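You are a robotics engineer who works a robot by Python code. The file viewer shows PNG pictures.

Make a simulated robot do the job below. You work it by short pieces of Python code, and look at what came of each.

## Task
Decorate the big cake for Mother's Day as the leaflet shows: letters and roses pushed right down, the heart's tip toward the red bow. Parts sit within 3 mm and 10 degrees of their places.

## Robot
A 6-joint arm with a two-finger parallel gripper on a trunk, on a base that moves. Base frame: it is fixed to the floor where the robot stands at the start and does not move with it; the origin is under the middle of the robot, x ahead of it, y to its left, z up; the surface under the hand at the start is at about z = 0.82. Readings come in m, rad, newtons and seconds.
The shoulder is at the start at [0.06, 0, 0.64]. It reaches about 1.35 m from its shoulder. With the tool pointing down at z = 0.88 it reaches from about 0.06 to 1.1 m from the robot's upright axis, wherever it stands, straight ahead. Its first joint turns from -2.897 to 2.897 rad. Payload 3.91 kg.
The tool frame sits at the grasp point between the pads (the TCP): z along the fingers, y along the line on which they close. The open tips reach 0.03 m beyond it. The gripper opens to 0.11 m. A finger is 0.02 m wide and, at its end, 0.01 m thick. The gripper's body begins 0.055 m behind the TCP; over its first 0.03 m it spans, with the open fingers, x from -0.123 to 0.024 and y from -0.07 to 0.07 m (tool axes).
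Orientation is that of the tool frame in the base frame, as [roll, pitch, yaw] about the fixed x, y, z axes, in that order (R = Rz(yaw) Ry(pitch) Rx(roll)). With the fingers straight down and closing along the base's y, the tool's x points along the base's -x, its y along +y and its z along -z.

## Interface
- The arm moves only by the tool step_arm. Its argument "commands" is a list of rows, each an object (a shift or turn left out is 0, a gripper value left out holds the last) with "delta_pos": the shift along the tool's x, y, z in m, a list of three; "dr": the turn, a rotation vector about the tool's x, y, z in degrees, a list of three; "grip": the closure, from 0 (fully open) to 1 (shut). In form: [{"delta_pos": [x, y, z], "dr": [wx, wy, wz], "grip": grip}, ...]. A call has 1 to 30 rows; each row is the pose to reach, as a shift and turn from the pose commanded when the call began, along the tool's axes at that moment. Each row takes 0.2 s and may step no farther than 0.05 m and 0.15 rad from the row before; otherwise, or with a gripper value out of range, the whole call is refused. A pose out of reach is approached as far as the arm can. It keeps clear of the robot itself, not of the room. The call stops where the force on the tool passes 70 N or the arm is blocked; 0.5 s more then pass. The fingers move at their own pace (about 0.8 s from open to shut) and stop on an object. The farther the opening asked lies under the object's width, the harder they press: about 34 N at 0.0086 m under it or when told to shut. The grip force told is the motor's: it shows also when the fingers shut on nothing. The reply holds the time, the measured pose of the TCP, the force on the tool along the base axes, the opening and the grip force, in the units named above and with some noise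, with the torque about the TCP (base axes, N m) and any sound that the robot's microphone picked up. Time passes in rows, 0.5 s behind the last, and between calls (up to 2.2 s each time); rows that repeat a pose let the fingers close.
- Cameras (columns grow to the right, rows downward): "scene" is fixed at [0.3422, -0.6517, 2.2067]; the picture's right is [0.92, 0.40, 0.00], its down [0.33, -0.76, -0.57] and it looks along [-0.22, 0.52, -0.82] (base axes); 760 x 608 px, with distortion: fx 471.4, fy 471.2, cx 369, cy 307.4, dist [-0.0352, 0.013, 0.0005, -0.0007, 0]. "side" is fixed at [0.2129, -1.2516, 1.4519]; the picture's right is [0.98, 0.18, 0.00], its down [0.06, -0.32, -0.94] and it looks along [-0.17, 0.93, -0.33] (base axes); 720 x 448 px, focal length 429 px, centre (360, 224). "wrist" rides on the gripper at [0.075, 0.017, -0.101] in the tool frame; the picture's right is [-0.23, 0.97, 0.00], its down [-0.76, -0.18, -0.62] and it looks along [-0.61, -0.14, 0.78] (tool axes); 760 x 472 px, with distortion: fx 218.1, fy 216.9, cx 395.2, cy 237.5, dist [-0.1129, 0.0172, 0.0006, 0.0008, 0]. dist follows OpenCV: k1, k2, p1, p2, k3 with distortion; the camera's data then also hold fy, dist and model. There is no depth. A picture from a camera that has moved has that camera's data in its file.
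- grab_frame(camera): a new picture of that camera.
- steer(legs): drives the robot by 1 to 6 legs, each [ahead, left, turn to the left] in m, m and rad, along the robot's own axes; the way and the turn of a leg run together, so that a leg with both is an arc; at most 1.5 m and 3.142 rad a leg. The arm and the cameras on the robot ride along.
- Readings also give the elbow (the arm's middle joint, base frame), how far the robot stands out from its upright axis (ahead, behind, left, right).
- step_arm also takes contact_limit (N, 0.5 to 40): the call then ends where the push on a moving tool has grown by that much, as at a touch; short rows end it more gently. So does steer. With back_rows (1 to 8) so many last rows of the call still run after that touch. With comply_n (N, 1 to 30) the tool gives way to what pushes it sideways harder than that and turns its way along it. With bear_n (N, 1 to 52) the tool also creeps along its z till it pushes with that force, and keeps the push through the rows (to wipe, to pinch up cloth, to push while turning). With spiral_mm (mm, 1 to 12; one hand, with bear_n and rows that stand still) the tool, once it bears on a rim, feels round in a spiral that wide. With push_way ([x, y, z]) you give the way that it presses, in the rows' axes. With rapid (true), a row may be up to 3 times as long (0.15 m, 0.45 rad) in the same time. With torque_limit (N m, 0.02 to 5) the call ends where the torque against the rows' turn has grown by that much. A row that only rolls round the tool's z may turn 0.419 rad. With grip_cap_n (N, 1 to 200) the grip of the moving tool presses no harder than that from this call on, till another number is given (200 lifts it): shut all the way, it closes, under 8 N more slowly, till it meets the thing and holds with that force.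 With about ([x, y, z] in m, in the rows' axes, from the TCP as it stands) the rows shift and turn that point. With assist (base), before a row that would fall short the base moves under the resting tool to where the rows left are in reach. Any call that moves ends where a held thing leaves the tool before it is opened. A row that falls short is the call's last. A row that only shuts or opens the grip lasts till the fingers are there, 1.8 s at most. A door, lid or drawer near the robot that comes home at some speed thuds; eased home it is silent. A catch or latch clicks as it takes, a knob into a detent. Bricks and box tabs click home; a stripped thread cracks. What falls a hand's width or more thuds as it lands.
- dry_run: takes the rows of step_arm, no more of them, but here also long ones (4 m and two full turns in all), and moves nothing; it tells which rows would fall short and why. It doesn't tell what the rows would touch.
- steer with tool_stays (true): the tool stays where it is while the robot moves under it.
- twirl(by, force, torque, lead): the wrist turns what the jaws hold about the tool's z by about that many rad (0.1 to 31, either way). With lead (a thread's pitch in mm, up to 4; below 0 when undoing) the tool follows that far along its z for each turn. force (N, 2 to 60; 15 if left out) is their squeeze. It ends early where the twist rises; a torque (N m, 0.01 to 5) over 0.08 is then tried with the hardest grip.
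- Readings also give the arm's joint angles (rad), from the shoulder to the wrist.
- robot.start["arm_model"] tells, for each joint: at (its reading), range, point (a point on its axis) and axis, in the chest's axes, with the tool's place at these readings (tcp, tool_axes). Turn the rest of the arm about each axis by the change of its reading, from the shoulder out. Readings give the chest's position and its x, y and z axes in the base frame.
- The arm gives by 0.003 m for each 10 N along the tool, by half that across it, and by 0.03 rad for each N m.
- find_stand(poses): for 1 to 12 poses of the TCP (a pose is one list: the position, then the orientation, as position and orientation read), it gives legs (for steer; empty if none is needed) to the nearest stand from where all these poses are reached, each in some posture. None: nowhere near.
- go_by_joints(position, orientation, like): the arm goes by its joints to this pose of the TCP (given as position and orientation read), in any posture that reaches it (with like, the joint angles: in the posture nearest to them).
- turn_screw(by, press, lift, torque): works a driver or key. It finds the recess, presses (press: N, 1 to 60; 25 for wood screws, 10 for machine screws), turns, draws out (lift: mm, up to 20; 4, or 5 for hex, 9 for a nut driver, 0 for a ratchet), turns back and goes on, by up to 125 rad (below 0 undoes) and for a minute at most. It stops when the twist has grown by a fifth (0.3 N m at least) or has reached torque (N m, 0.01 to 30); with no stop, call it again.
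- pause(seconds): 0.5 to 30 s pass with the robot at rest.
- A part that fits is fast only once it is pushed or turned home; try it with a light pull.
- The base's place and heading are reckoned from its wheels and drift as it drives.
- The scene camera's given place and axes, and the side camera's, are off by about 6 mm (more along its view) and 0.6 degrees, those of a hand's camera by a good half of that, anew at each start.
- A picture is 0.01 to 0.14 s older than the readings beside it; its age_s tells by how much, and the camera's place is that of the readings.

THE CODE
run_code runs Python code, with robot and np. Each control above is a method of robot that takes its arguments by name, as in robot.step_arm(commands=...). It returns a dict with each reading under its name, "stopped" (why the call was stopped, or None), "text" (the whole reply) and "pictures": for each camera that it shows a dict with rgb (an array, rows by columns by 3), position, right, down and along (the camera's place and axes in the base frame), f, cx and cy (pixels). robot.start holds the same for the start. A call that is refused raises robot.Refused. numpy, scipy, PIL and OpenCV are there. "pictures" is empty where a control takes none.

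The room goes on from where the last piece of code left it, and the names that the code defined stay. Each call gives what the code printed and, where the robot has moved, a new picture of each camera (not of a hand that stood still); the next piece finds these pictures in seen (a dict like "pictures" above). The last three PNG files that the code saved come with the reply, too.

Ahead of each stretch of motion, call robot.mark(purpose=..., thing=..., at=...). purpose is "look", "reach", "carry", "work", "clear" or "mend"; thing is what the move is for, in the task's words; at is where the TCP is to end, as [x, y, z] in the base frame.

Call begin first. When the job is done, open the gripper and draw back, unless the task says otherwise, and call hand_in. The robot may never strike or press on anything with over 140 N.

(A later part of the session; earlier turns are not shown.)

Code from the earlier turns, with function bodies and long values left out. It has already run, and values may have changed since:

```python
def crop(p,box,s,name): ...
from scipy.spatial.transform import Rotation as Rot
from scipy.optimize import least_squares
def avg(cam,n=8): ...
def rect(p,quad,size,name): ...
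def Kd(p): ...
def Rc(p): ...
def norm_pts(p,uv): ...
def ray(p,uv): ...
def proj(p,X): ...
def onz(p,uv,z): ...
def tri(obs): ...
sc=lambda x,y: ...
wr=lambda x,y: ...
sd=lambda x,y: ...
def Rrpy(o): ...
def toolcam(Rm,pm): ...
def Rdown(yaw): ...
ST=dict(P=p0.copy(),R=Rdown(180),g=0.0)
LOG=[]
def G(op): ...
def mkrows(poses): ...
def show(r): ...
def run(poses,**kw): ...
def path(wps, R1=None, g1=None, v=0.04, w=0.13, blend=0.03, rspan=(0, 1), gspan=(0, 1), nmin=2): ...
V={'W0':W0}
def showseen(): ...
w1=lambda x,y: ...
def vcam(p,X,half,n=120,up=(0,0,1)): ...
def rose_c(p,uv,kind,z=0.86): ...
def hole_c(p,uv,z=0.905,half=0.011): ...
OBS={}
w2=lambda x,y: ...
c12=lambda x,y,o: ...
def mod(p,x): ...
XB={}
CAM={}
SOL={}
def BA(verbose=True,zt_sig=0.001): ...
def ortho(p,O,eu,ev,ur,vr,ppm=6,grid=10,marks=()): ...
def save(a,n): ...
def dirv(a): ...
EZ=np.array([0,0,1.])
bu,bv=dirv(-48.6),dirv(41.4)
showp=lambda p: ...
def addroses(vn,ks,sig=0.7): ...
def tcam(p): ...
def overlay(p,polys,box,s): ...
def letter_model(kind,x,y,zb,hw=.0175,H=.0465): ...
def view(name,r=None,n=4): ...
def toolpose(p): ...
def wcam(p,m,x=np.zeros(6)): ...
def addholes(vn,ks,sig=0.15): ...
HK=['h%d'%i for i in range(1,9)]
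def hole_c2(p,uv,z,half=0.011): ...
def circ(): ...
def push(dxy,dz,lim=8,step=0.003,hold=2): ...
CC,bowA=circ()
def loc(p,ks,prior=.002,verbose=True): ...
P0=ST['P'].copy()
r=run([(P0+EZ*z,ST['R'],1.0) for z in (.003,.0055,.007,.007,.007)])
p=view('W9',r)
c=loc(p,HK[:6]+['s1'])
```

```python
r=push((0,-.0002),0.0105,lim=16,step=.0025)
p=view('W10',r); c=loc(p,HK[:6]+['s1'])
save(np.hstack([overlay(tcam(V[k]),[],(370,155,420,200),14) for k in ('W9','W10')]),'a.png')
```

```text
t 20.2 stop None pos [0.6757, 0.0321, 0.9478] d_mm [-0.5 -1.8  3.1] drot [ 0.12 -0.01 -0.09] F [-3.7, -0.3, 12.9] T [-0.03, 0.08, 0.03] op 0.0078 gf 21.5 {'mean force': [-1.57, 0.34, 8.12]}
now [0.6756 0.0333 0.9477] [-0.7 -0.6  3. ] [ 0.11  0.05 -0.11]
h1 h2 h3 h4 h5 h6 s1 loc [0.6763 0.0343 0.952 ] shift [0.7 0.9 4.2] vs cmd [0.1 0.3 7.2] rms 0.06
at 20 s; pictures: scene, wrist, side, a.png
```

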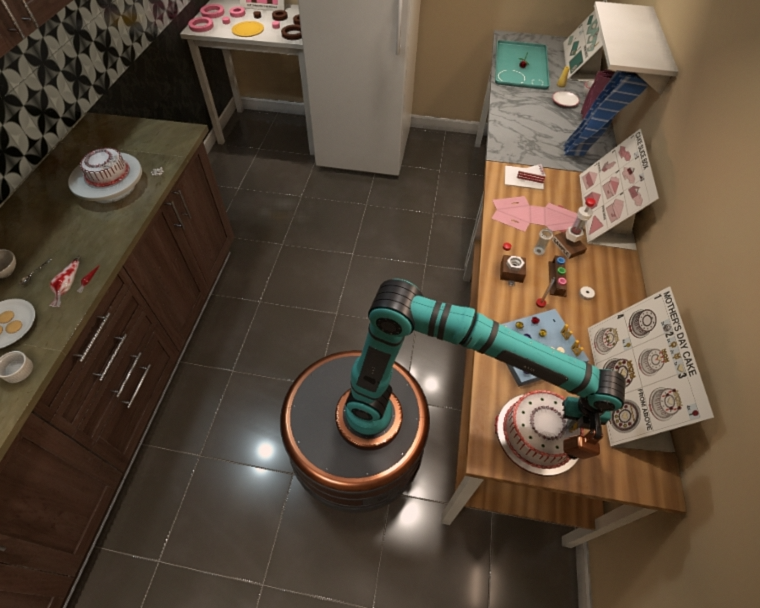

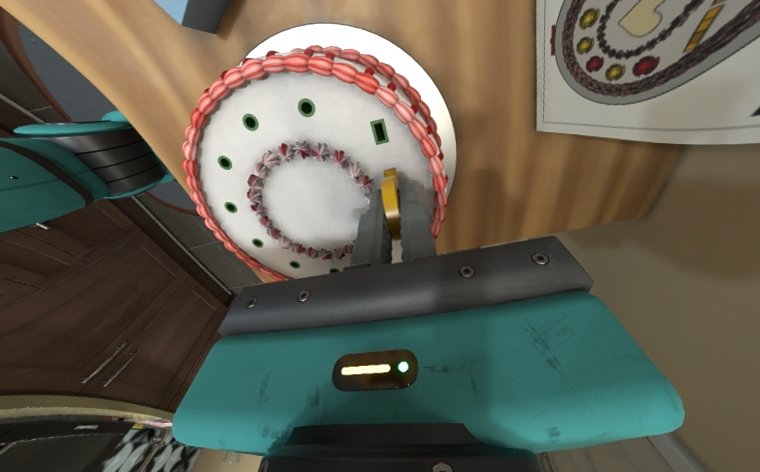

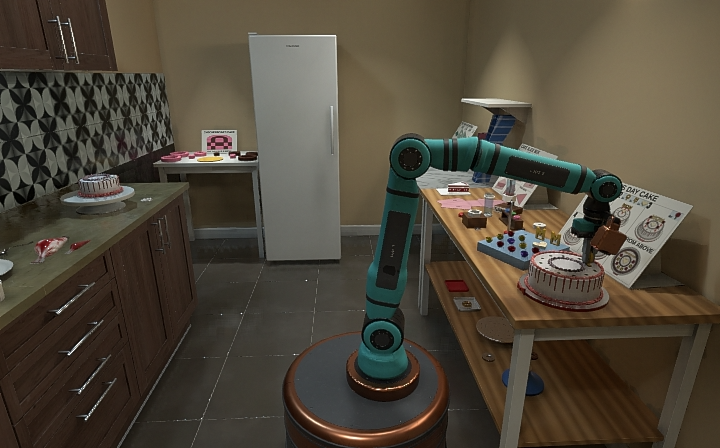

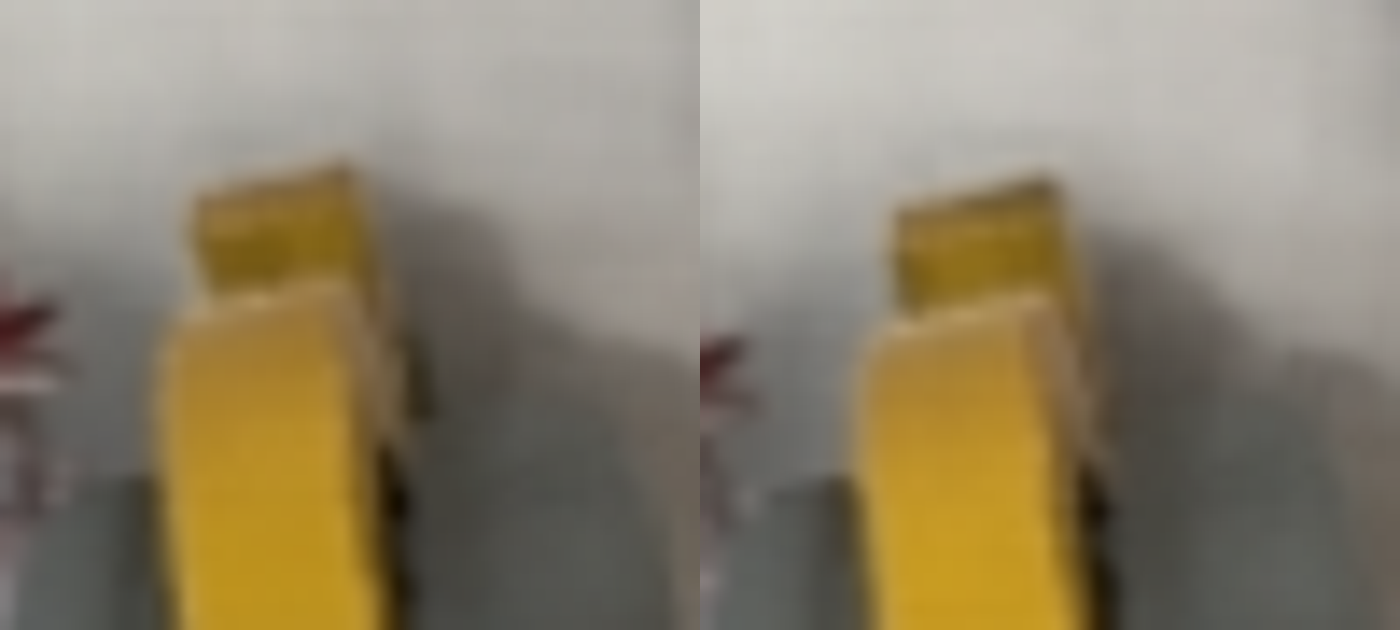

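```python
BC=np.mean([XB['blk'+k] for k in 'ABCD'],0)
LET={k:BC+bu*u+bv*0.0952 for k,u in (('O',-.0648),('Ma',.0003),('Mb',.0654))}
print(LET)
def release(unload,op):
    P0=ST['P'].copy(); return [(P0+EZ*unload,ST['R'],ST['g']),(P0+EZ*unload,ST['R'],G(op))]
def path_from(pose,*a,**k):
    keep=dict(ST); ST.update(P=pose[0],R=pose[1],g=pose[2])
    try: return path(*a,**k)
    finally: ST.update(keep)
def atz(P_,z): return np.array([P_[0],P_[1],z])
robot.mark(purpose='clear',thing='letter O',at=atz(ST['P'],0.995).tolist())
ps=release(.0062,.026); ps+=path_from(ps[-1],[atz(ST['P'],0.995)],v=.025)
r=run(ps)
p=view('W11',r); c=loc(p,HK[:7]+['s1'])
T=atz(LET['Mb'],0.8995)
robot.mark(purpose='reach',thing='letter M',at=T.tolist())
r=run(path([atz(ST['P'],1.015),atz(T,0.99),T],Rdown(131.4),G(.03),v=.04,blend=.045,rspan=(.1,.75)))
p=view('W12',r); c=loc(p,['Y3','P1','Y4','R4','R2','R3'])
l=c['tR'].T@(LET['Mb']+EZ*.002-c['tP']); print(l)
save(overlay(tcam(p),letter_model('M',*l,hw=.018,H=.045),(350,155,440,255),10),'a.png')
c=loc(V['W11'],HK[:7]+['s1']); l2=c['tR'].T@(XB['s2']-c['tP'])
save(overlay(tcam(V['W11']),letter_model('O',*l2,hw=.018),(350,125,440,225),10),'b.png')
```

```text
{'O': array([0.5718, 0.4233, 0.8513]), 'Ma': array([0.6149, 0.3745, 0.8513]), 'Mb': array([0.6579, 0.3257, 0.8513])}
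t 21.6 stop None pos [0.676, 0.0347, 0.9951] d_mm [-0.2  0.8  0.1] drot [ 0.1   0.06 -0.09] F [0.4, -0.6, -0.2] T [-0.02, 0.03, -0.04] op 0.0257 gf 0.0 {}
now [0.6762 0.035  0.9946] [-0.1  1.1 -0.4] [ 0.08  0.09 -0.07]
h1 h2 h3 h4 h5 h6 s1 loc [0.6765 0.0345 0.9943] shift [ 0.3 -0.5 -0.3] vs cmd [ 0.2  0.6 -0.7] rms 0.03
t 25.2 stop None pos [0.6568, 0.3253, 0.9003] d_mm [-1.1 -0.4  0.8] drot [-0.03 -0.14  0.04] F [0.2, 0.1, 0.1] T [-0.02, 0.01, -0.03] op 0.0288 gf 0.1 {}
now [0.657  0.3258 0.9003] [-1.   0.1  0.8] [-0.07 -0.16  0.1 ]
Y3 P1 Y4 R4 R2 loc [0.6567 0.3263 0.9004] shift [-0.3  0.6  0.1] vs cmd [-1.2  0.7  0.9] rms 0.36
[-0.0012  0.0004  0.047 ]
h1 h2 h3 h4 h5 h6 s1 loc [0.6765 0.0345 0.9943] shift [ 0.3 -0.5 -0.3] vs cmd [ 0.2  0.6 -0.7] rms 0.03
at 25 s; pictures: scene, wrist, side, a.png, b.png
```

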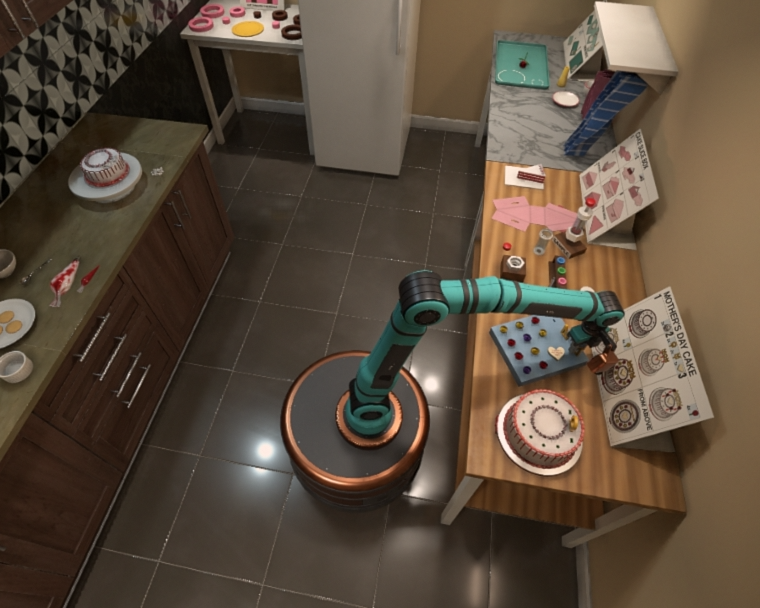

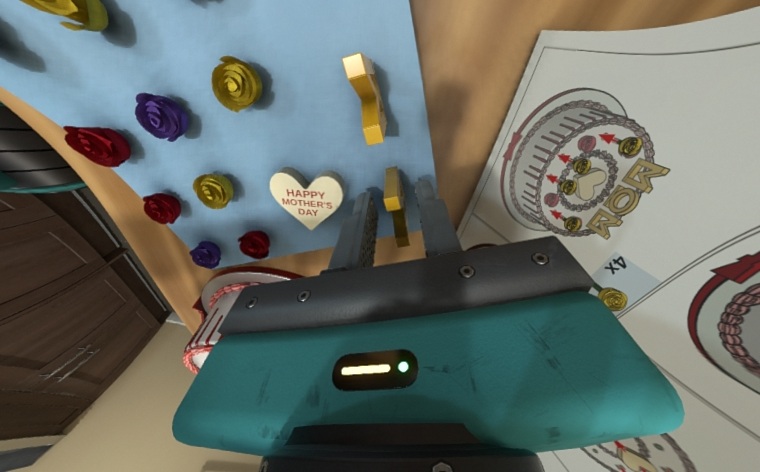

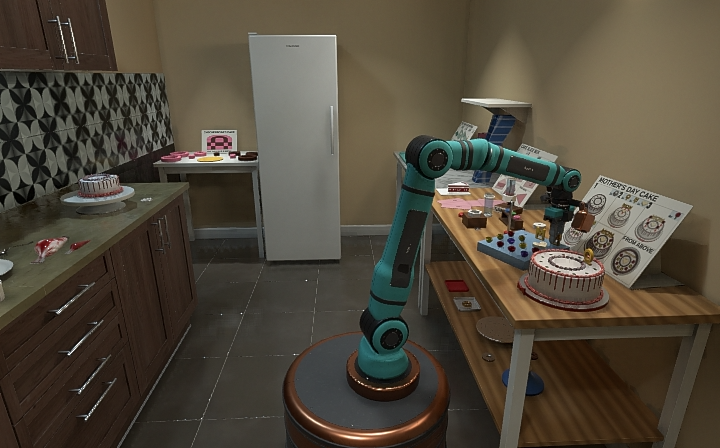

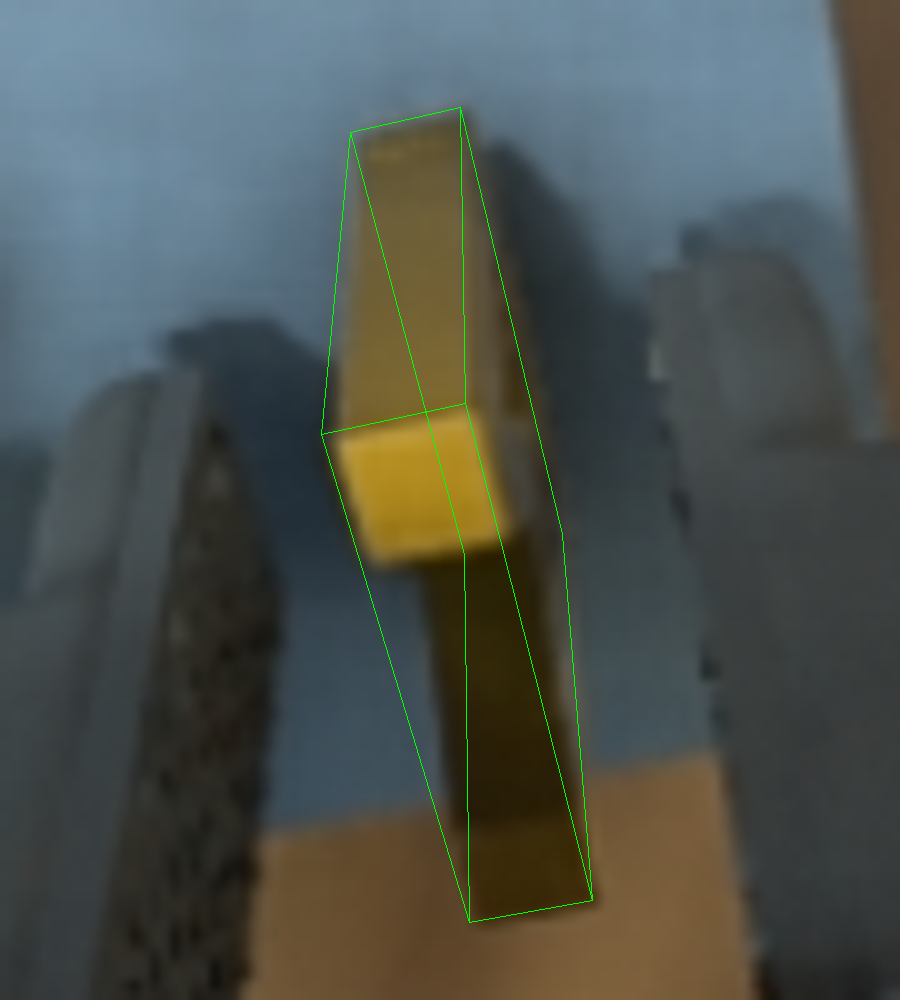

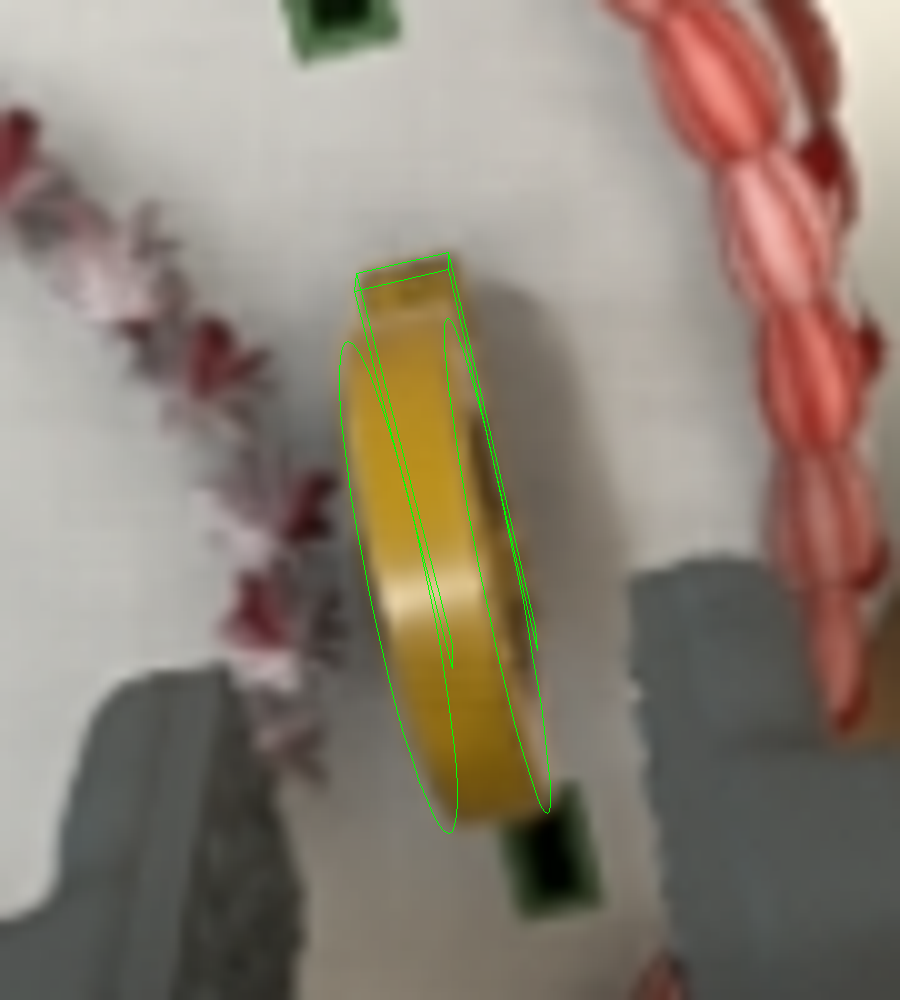

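```python
def grasp(dxy,op_mid,cap,dz=0):
    T=ST['P']+ST['R']@np.array([dxy[0],dxy[1],dz]); g0=ST['g']; g1=G(op_mid)
    return run([(T,ST['R'],(g0+g1)/2),(T,ST['R'],g1),(T,ST['R'],1.0)],grip_cap_n=cap)
r=grasp((-.0013,.0009),.016,18)
p=view('W13',r); c=loc(p,['Y3','P1','Y4','R4','R2','R3'])
assert .006<r['opening']<.0095
yawL=bowA-90
T=XB['s3']+EZ*0.081+np.array([.0006,.0002,0])
robot.mark(purpose='carry',thing='letter M',at=(XB['s3']+EZ*.047).tolist())
ps=path([atz(ST['P'],1.05),atz(T,1.05),T],Rdown(yawL),v=.036,blend=.035,rspan=(.3,.75))
r=run(ps)
p=view('W14',r); c=loc(p,HK+['s1'])
print('slot in tool',c['tR'].T@(XB['s3']-c['tP']))
save(np.hstack([overlay(tcam(V[k]),letter_model('M',0,0,.047,hw=.018,H=.045),(350,155,440,255),9) for k in ('W13','W14')]),'a.png')
crop(avg('side',4),(540,190,630,290),10,'b.png')
```

```text
t 26.5 stop None pos [0.6585, 0.3249, 0.9013] d_mm [-1.  -0.4  1.8] drot [-0.28 -0.12  0.09] F [0.3, -0.5, -0.6] T [0.0, 0.01, 0.02] op 0.0076 gf 27.3 {'mean force': [0.21, 0.01, -0.01]}
now [0.6586 0.325  0.9009] [-0.9 -0.3  1.4] [-0.27 -0.03  0.13]
Y3 P1 Y4 R4 R2 loc [0.6589 0.3253 0.9011] shift [0.3 0.3 0.2] vs cmd [-0.5  0.1  1.6] rms 0.37
t 31.5 stop None pos [0.6852, -0.0105, 0.9901] d_mm [-1.1 -2.1  0.3] drot [-0.23  0.22  0.12] F [0.4, 0.1, -0.5] T [-0.01, -0.03, 0.01] op 0.0078 gf 27.4 {}
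now [ 0.686  -0.0104  0.9902] [-0.4 -2.   0.4] [-0.23  0.21  0.12]
h1 h2 h3 h4 h5 h6 h7 h8 s1 loc [ 0.6864 -0.0105  0.99  ] shift [ 0.5 -0.1 -0.2] vs cmd [ 0.1 -2.1  0.2] rms 0.07
slot in tool [0.0023 0.0001 0.0812]
at 32 s; pictures: scene, wrist, side, a.png, b.png
```

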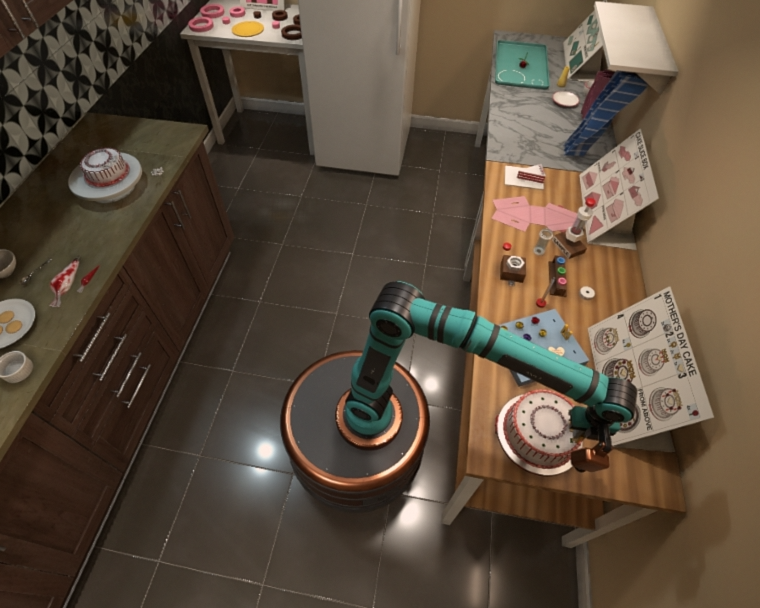

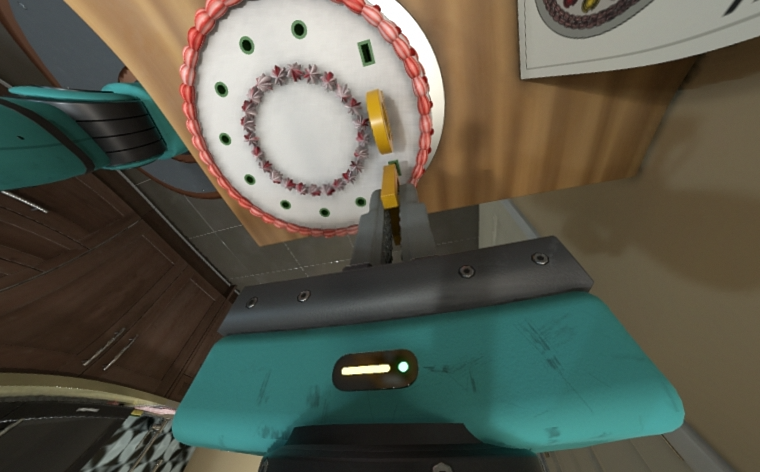

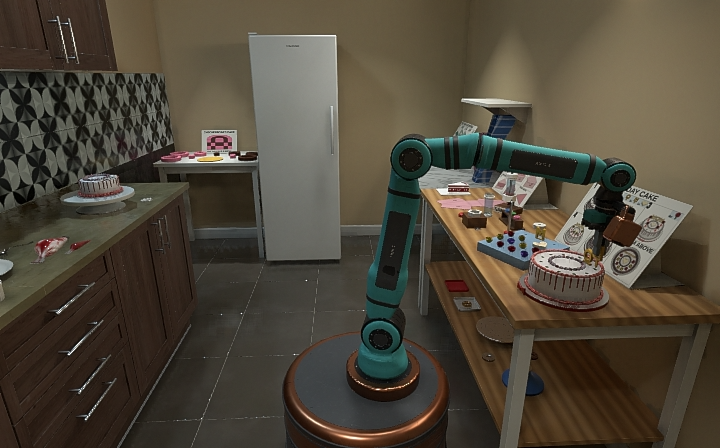

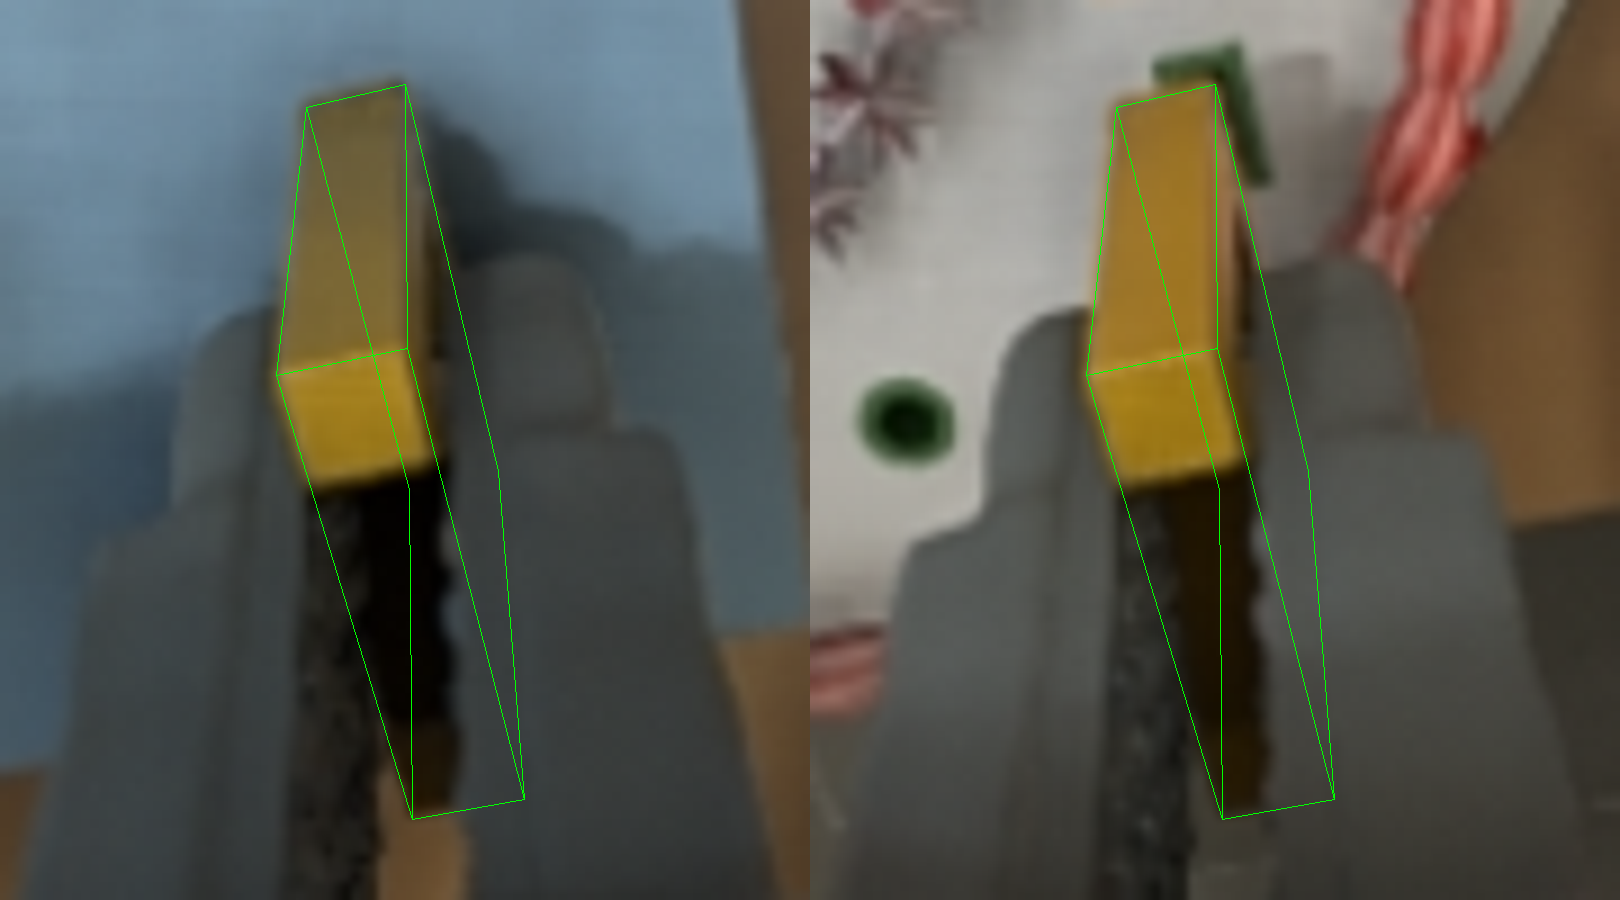

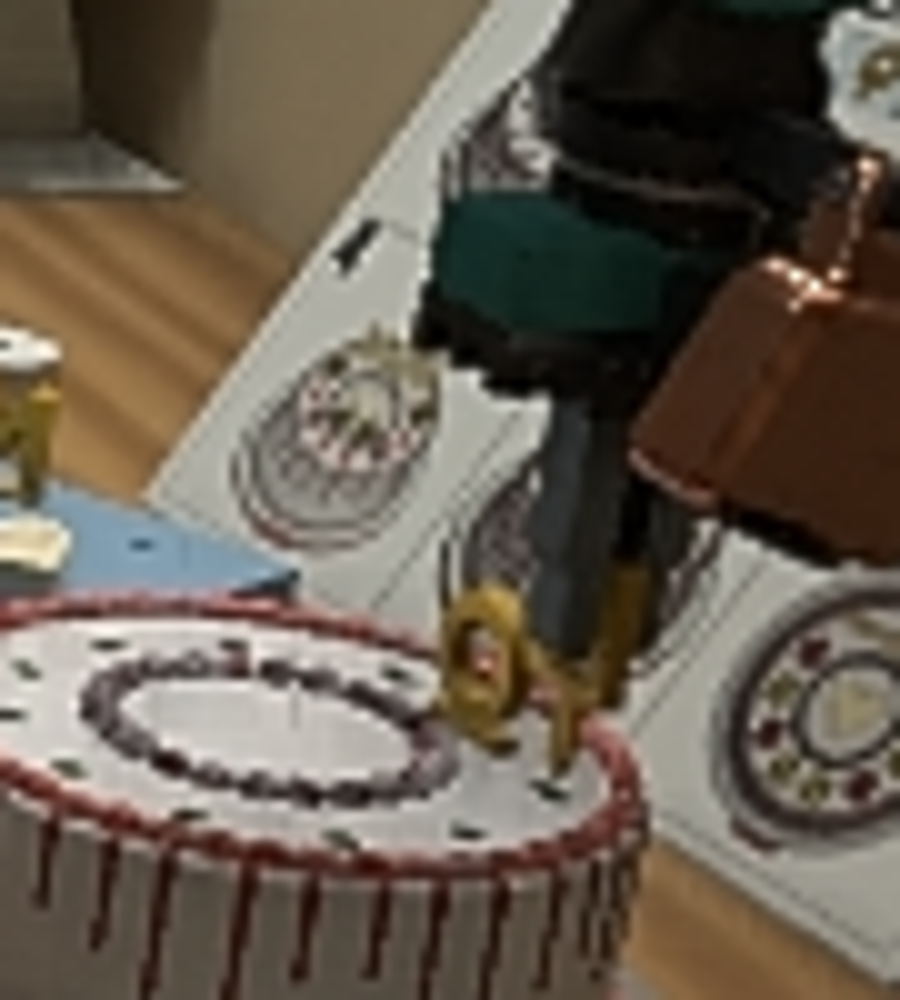

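```python
robot.mark(purpose='work',thing='letter M',at=(XB['s3']+EZ*.047).tolist())
r=push((.0018,.0),0.0380,lim=9)
p=view('W15',r); c=loc(p,HK+['s1'])
l=c['tR'].T@(XB['s3']-c['tP']); print('slot in tool',l)
save(overlay(tcam(p),letter_model('M',*l,hw=.018,H=.045),(350,155,440,255),9),'a.png')
```

```text
t 34.9 stop stopped in row 14: the force on the tool changed by as much as was asked; the commanded pose now lies on the row's line, as far along as the tool got pos [0.6838, -0.0084, 0.9558] d_mm [-2.1 -1.8  4. ] drot [-0.69 -0.07  0.24] F [1.4, -2.6, -0.5] T [-0.06, -0.11, -0.01] op 0.0078 gf 27.3 {}
clock: 34.9
position: [0.6838, -0.0084, 0.9558]
orientation: [-3.14, 0.012, 1.799]
force: [1.4, -2.6, -0.5]
torque: [-0.06, -0.11, -0.01]
opening: 0.0078
grip_force: 27.3
joint angles: [0.01, 0.049, 0.0, 1.726, -0.01, 1.363, 1.337]
elbow: [0.1365, -0.0002, 1.2305]
joints allow a turn about the tool's z of: [1.571, -4.189]
robot x, y, heading: [0.0023, 0.0, -0.003]
stands out: [0.745, 0.305, 0.305, 0.305]
chest position: [0.0618, -0.0007, 0.6385]
chest axes: [[1.0, 0.0001, -0.0034], [-0.0001, 1.0, 0.0002], [0.0034, -0.0002, 1.0]]
stopped in row 14: the force on the tool changed by as much as was asked; the commanded pose now lies on the row's line, as far along as the tool got
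now [ 0.6841 -0.0081  0.9558] [0.3 0.3 0. ] [-0.59 -0.03  0.17]
h1 h2 h3 h4 h5 h6 h7 s1 loc [ 0.6853 -0.008   0.956 ] shift [1.3 0.2 0.2] vs cmd [1.5 0.4 0.2] rms 0.11
slot in tool [-0.0002  0.0004  0.0472]
at 35 s; pictures: scene, wrist, side, a.png
```

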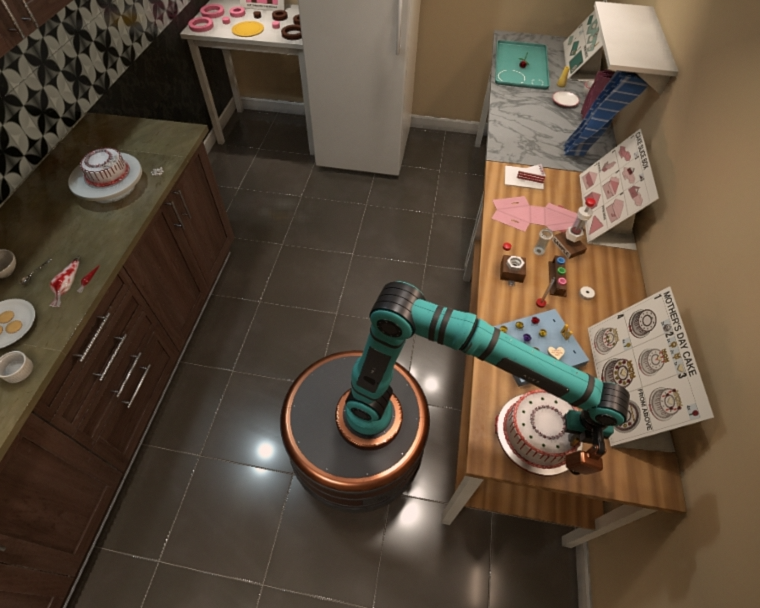

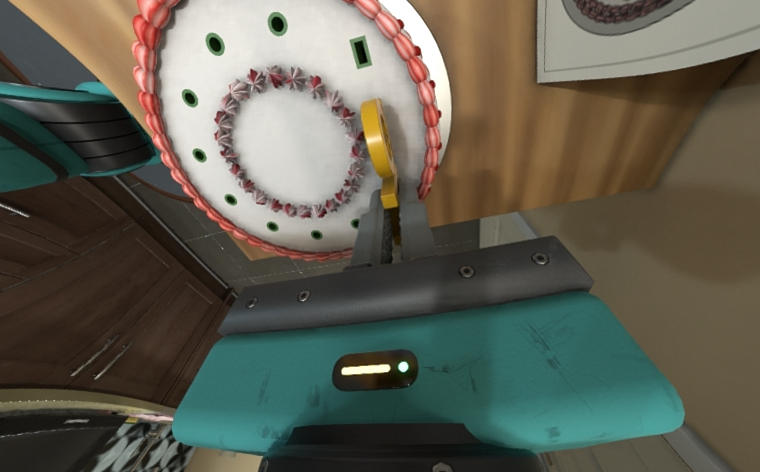

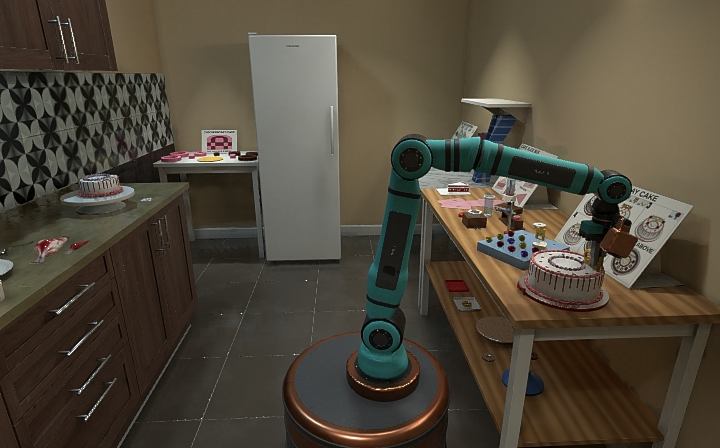

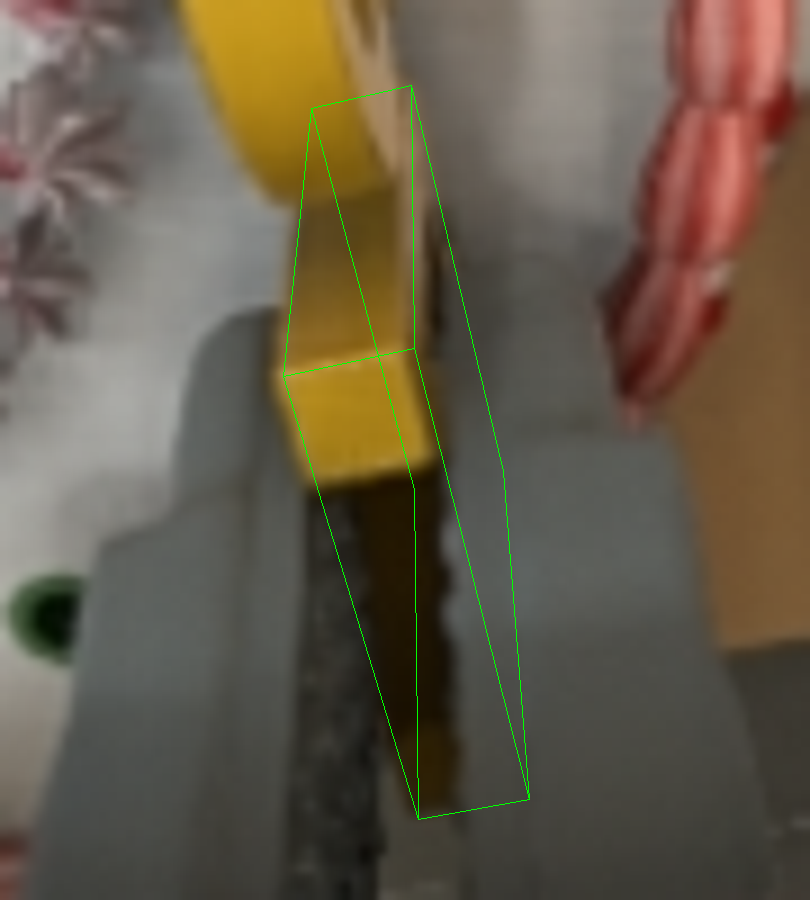

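```python
def run(poses,**kw):
    r=robot.step_arm(commands=mkrows(poses),**kw)
    chain=[ST['P'].copy()]+[q[0] for q in poses]
    ST['P'],ST['R'],ST['g']=poses[-1][0].copy(),poses[-1][1].copy(),poses[-1][2]
    show(r); LOG.append((r,dict(ST)))
    if r['stopped']:
        m=np.array(r['position']); best=None
        for i in range(len(poses)):
            a,b=chain[i],chain[i+1]; d=b-a; t=np.clip((m-a)@d/(d@d+1e-14),0,1); e=np.linalg.norm(a+t*d-m)
            if best is None or e<best[0]: best=(e,a+t*d,poses[i][1])
        ST['P'],ST['R']=best[1],best[2].copy()
        if 'contact_limit' not in kw: raise RuntimeError(r['text'])
    return r
ST['P']=atz(LOG[-1][1]['P'],0.9558); print(ST['P'])
robot.mark(purpose='clear',thing='letter M',at=atz(ST['P'],1.0).tolist())
r=run([(ST['P'],ST['R'],G(.028))])
T=atz(LET['Ma']+bv*.0003,0.8995)
robot.mark(purpose='reach',thing='second letter M',at=T.tolist())
r=run(path([atz(ST['P'],1.025),atz(T,1.0),T],Rdown(131.4),v=.04,blend=.035,rspan=(.3,.8)))
p=view('W16',r); c=loc(p,['Y3','P1','Y4','R3','Y2','R1','R2'])
l=c['tR'].T@(LET['Ma']+EZ*.002-c['tP']); print(l)
save(overlay(tcam(p),letter_model('M',*l,hw=.018,H=.045),(350,155,440,255),10),'a.png')
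crop(avg('side',4),(520,220,620,300),10,'b.png')
```

```text
[ 0.6859 -0.0066  0.9558]
t 35.4 stop None pos [0.684, -0.0075, 0.9551] d_mm [-1.9 -0.9 -0.7] drot [-0.69 -0.07  0.24] F [-0.4, -0.6, 0.3] T [-0.02, 0.02, -0.03] op 0.0274 gf 0.0 {'mean force': [0.82, -0.68, 0.1]}
t 40.5 stop None pos [0.6133, 0.3712, 0.8982] d_mm [-1.8 -3.5 -1.3] drot [-0.84 -0.09  0.09] F [0.7, 1.2, 0.0] T [0.0, -0.02, 0.0] op 0.0274 gf 0.1 {}
now [0.6131 0.3719 0.8986] [-2.  -2.8 -0.9] [-0.77 -0.08  0.05]
Y3 P1 Y4 R3 Y2 R1 R2 loc [0.6135 0.3731 0.8984] shift [ 0.3  1.2 -0.2] vs cmd [-1.6 -1.6 -1.1] rms 0.28
[0.0006 0.0024 0.0451]
at 40 s; pictures: scene, wrist, side, a.png, b.png
```

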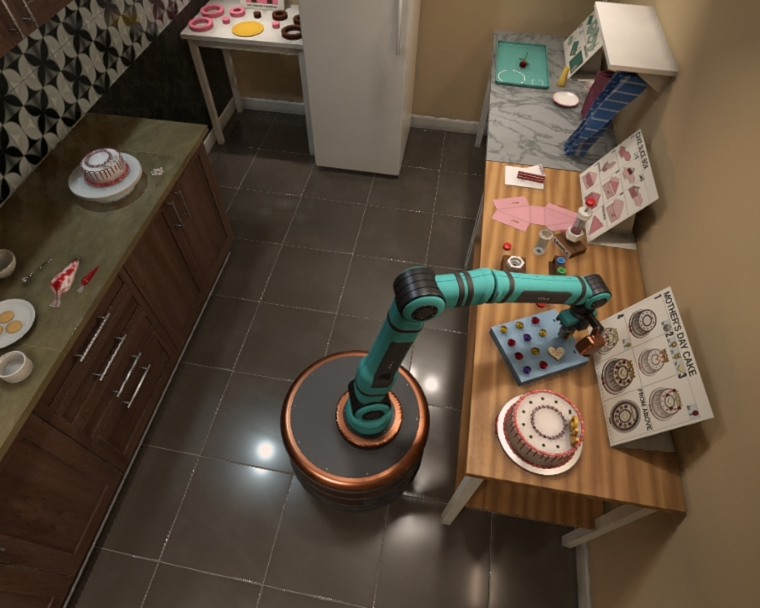

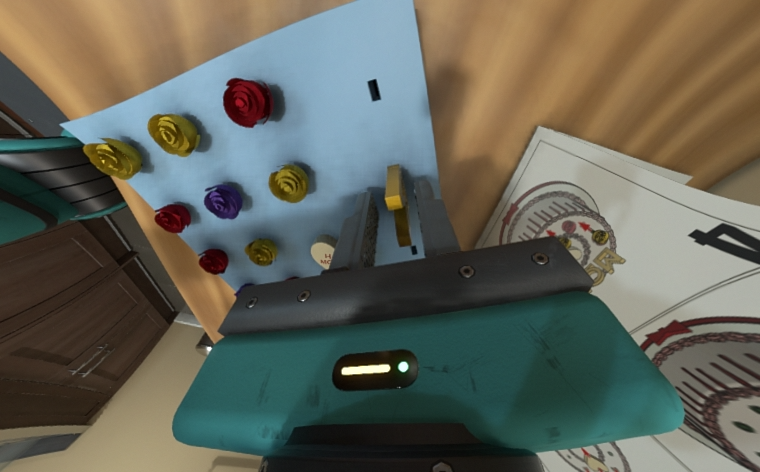

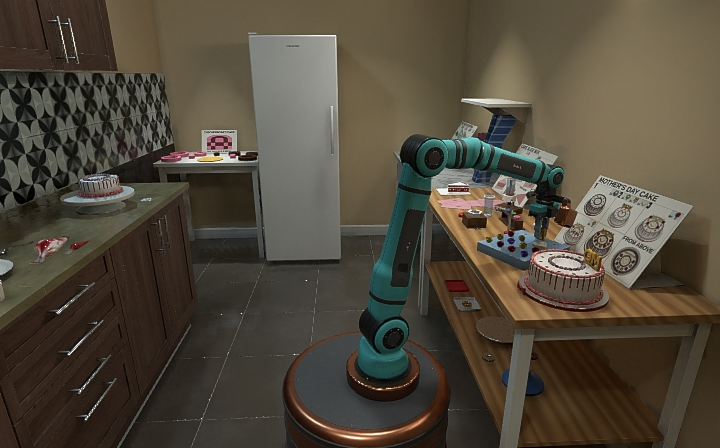

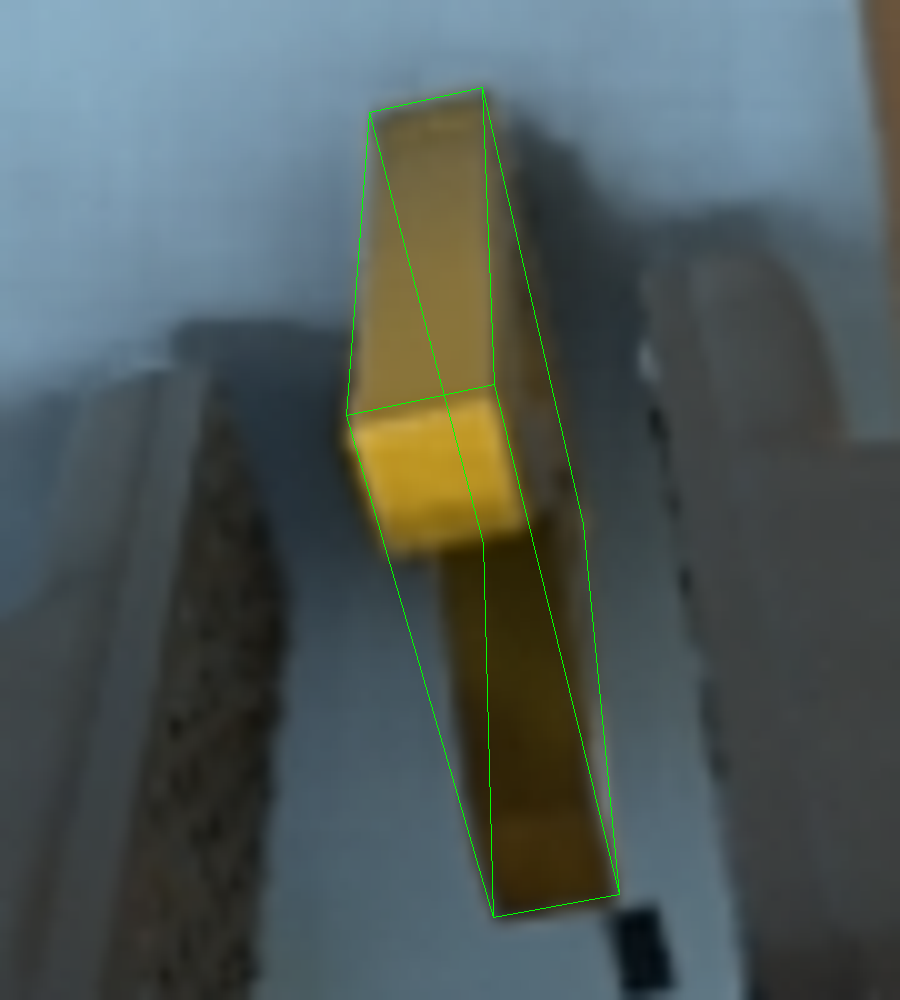

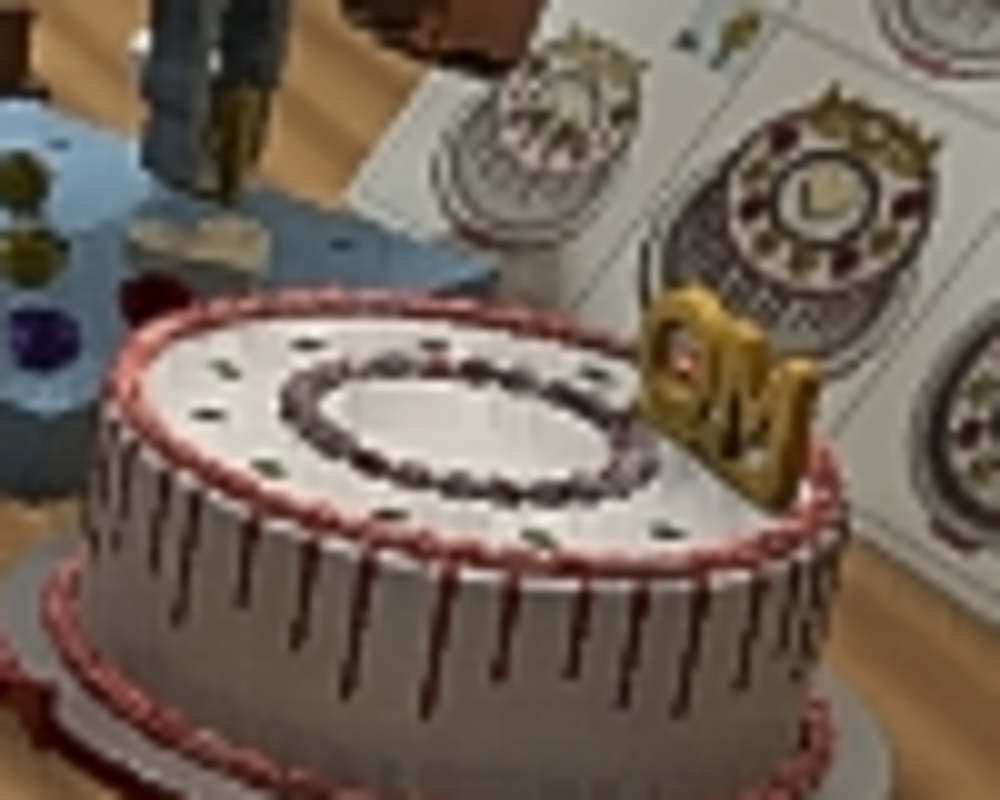

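```python
def sync(c,wp=1.0,wr=1.0):
    ST['P']=ST['P']+wp*(c['tP']-ST['P']); ST['R']=Rot.from_rotvec(wr*Rot.from_matrix(c['tR']@ST['R'].T).as_rotvec()).as_matrix()@ST['R']
def grasp(T,R_,op_mid,cap):
    g0=ST['g']; g1=G(op_mid)
    return run([(T,R_,(g0+g1)/2),(T,R_,g1),(T,R_,1.0)],grip_cap_n=cap)
print(np.degrees(Rot.from_matrix(c['tR']@ST['R'].T).as_rotvec()))
sync(c,1,.9)
r=grasp(atz(LET['Ma']+bv*.0003+bu*.0003,.8995),Rdown(131.4),.016,16)
p=view('W17',r); c=loc(p,['Y3','P1','Y4','R3','Y2','R1','R2'])
assert .006<r['opening']<.0095
T=XB['s1']+EZ*0.080+np.array([.0002,.0005,0])
robot.mark(purpose='carry',thing='second letter M',at=(XB['s1']+EZ*.046).tolist())
r=run(path([atz(ST['P'],1.01),atz(T,1.03),T],Rdown(yawL),v=.034,blend=.04,rspan=(.3,.8)))
p=view('W18',r); c=loc(p,HK[:6])
print('slot in tool',c['tR'].T@(XB['s1']-c['tP']))
save(np.hstack([overlay(tcam(V[k]),letter_model('M',0,0,.046,hw=.018,H=.045),(350,155,440,255),9) for k in ('W17','W18')]),'a.png')
```

```text
[-0.8003 -0.0628  0.0209]
t 42.0 stop None pos [0.6155, 0.3736, 0.8981] d_mm [ 0.2 -0.9 -1.4] drot [0.28 0.2  0.09] F [-0.1, 0.5, 0.6] T [0.02, 0.0, 0.01] op 0.0077 gf 20.4 {'mean force': [-0.47, 0.11, 0.27]}
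now [0.6153 0.3742 0.8985] [-0.  -0.3 -1. ] [0.32 0.24 0.15]
Y3 P1 Y4 R3 Y2 R1 R2 loc [0.6157 0.374  0.8989] shift [ 0.5 -0.2  0.4] vs cmd [ 0.4 -0.5 -0.6] rms 0.32
t 47.0 stop None pos [0.6669, 0.0751, 0.9859] d_mm [-0.  -0.8 -2.9] drot [ 0.24 -0.04 -0.11] F [0.6, 0.8, 0.1] T [-0.01, 0.01, -0.02] op 0.0077 gf 20.1 {}
now [0.667  0.0754 0.9856] [ 0.  -0.5 -3.3] [ 0.26  0.01 -0.04]
h1 h2 h3 h4 h5 h6 loc [0.6683 0.0755 0.9853] shift [ 1.3  0.1 -0.3] vs cmd [ 1.4 -0.4 -3.6] rms 0.05
slot in tool [-0.0001 -0.0017  0.0764]
at 47 s; pictures: scene, wrist, side, a.png
```

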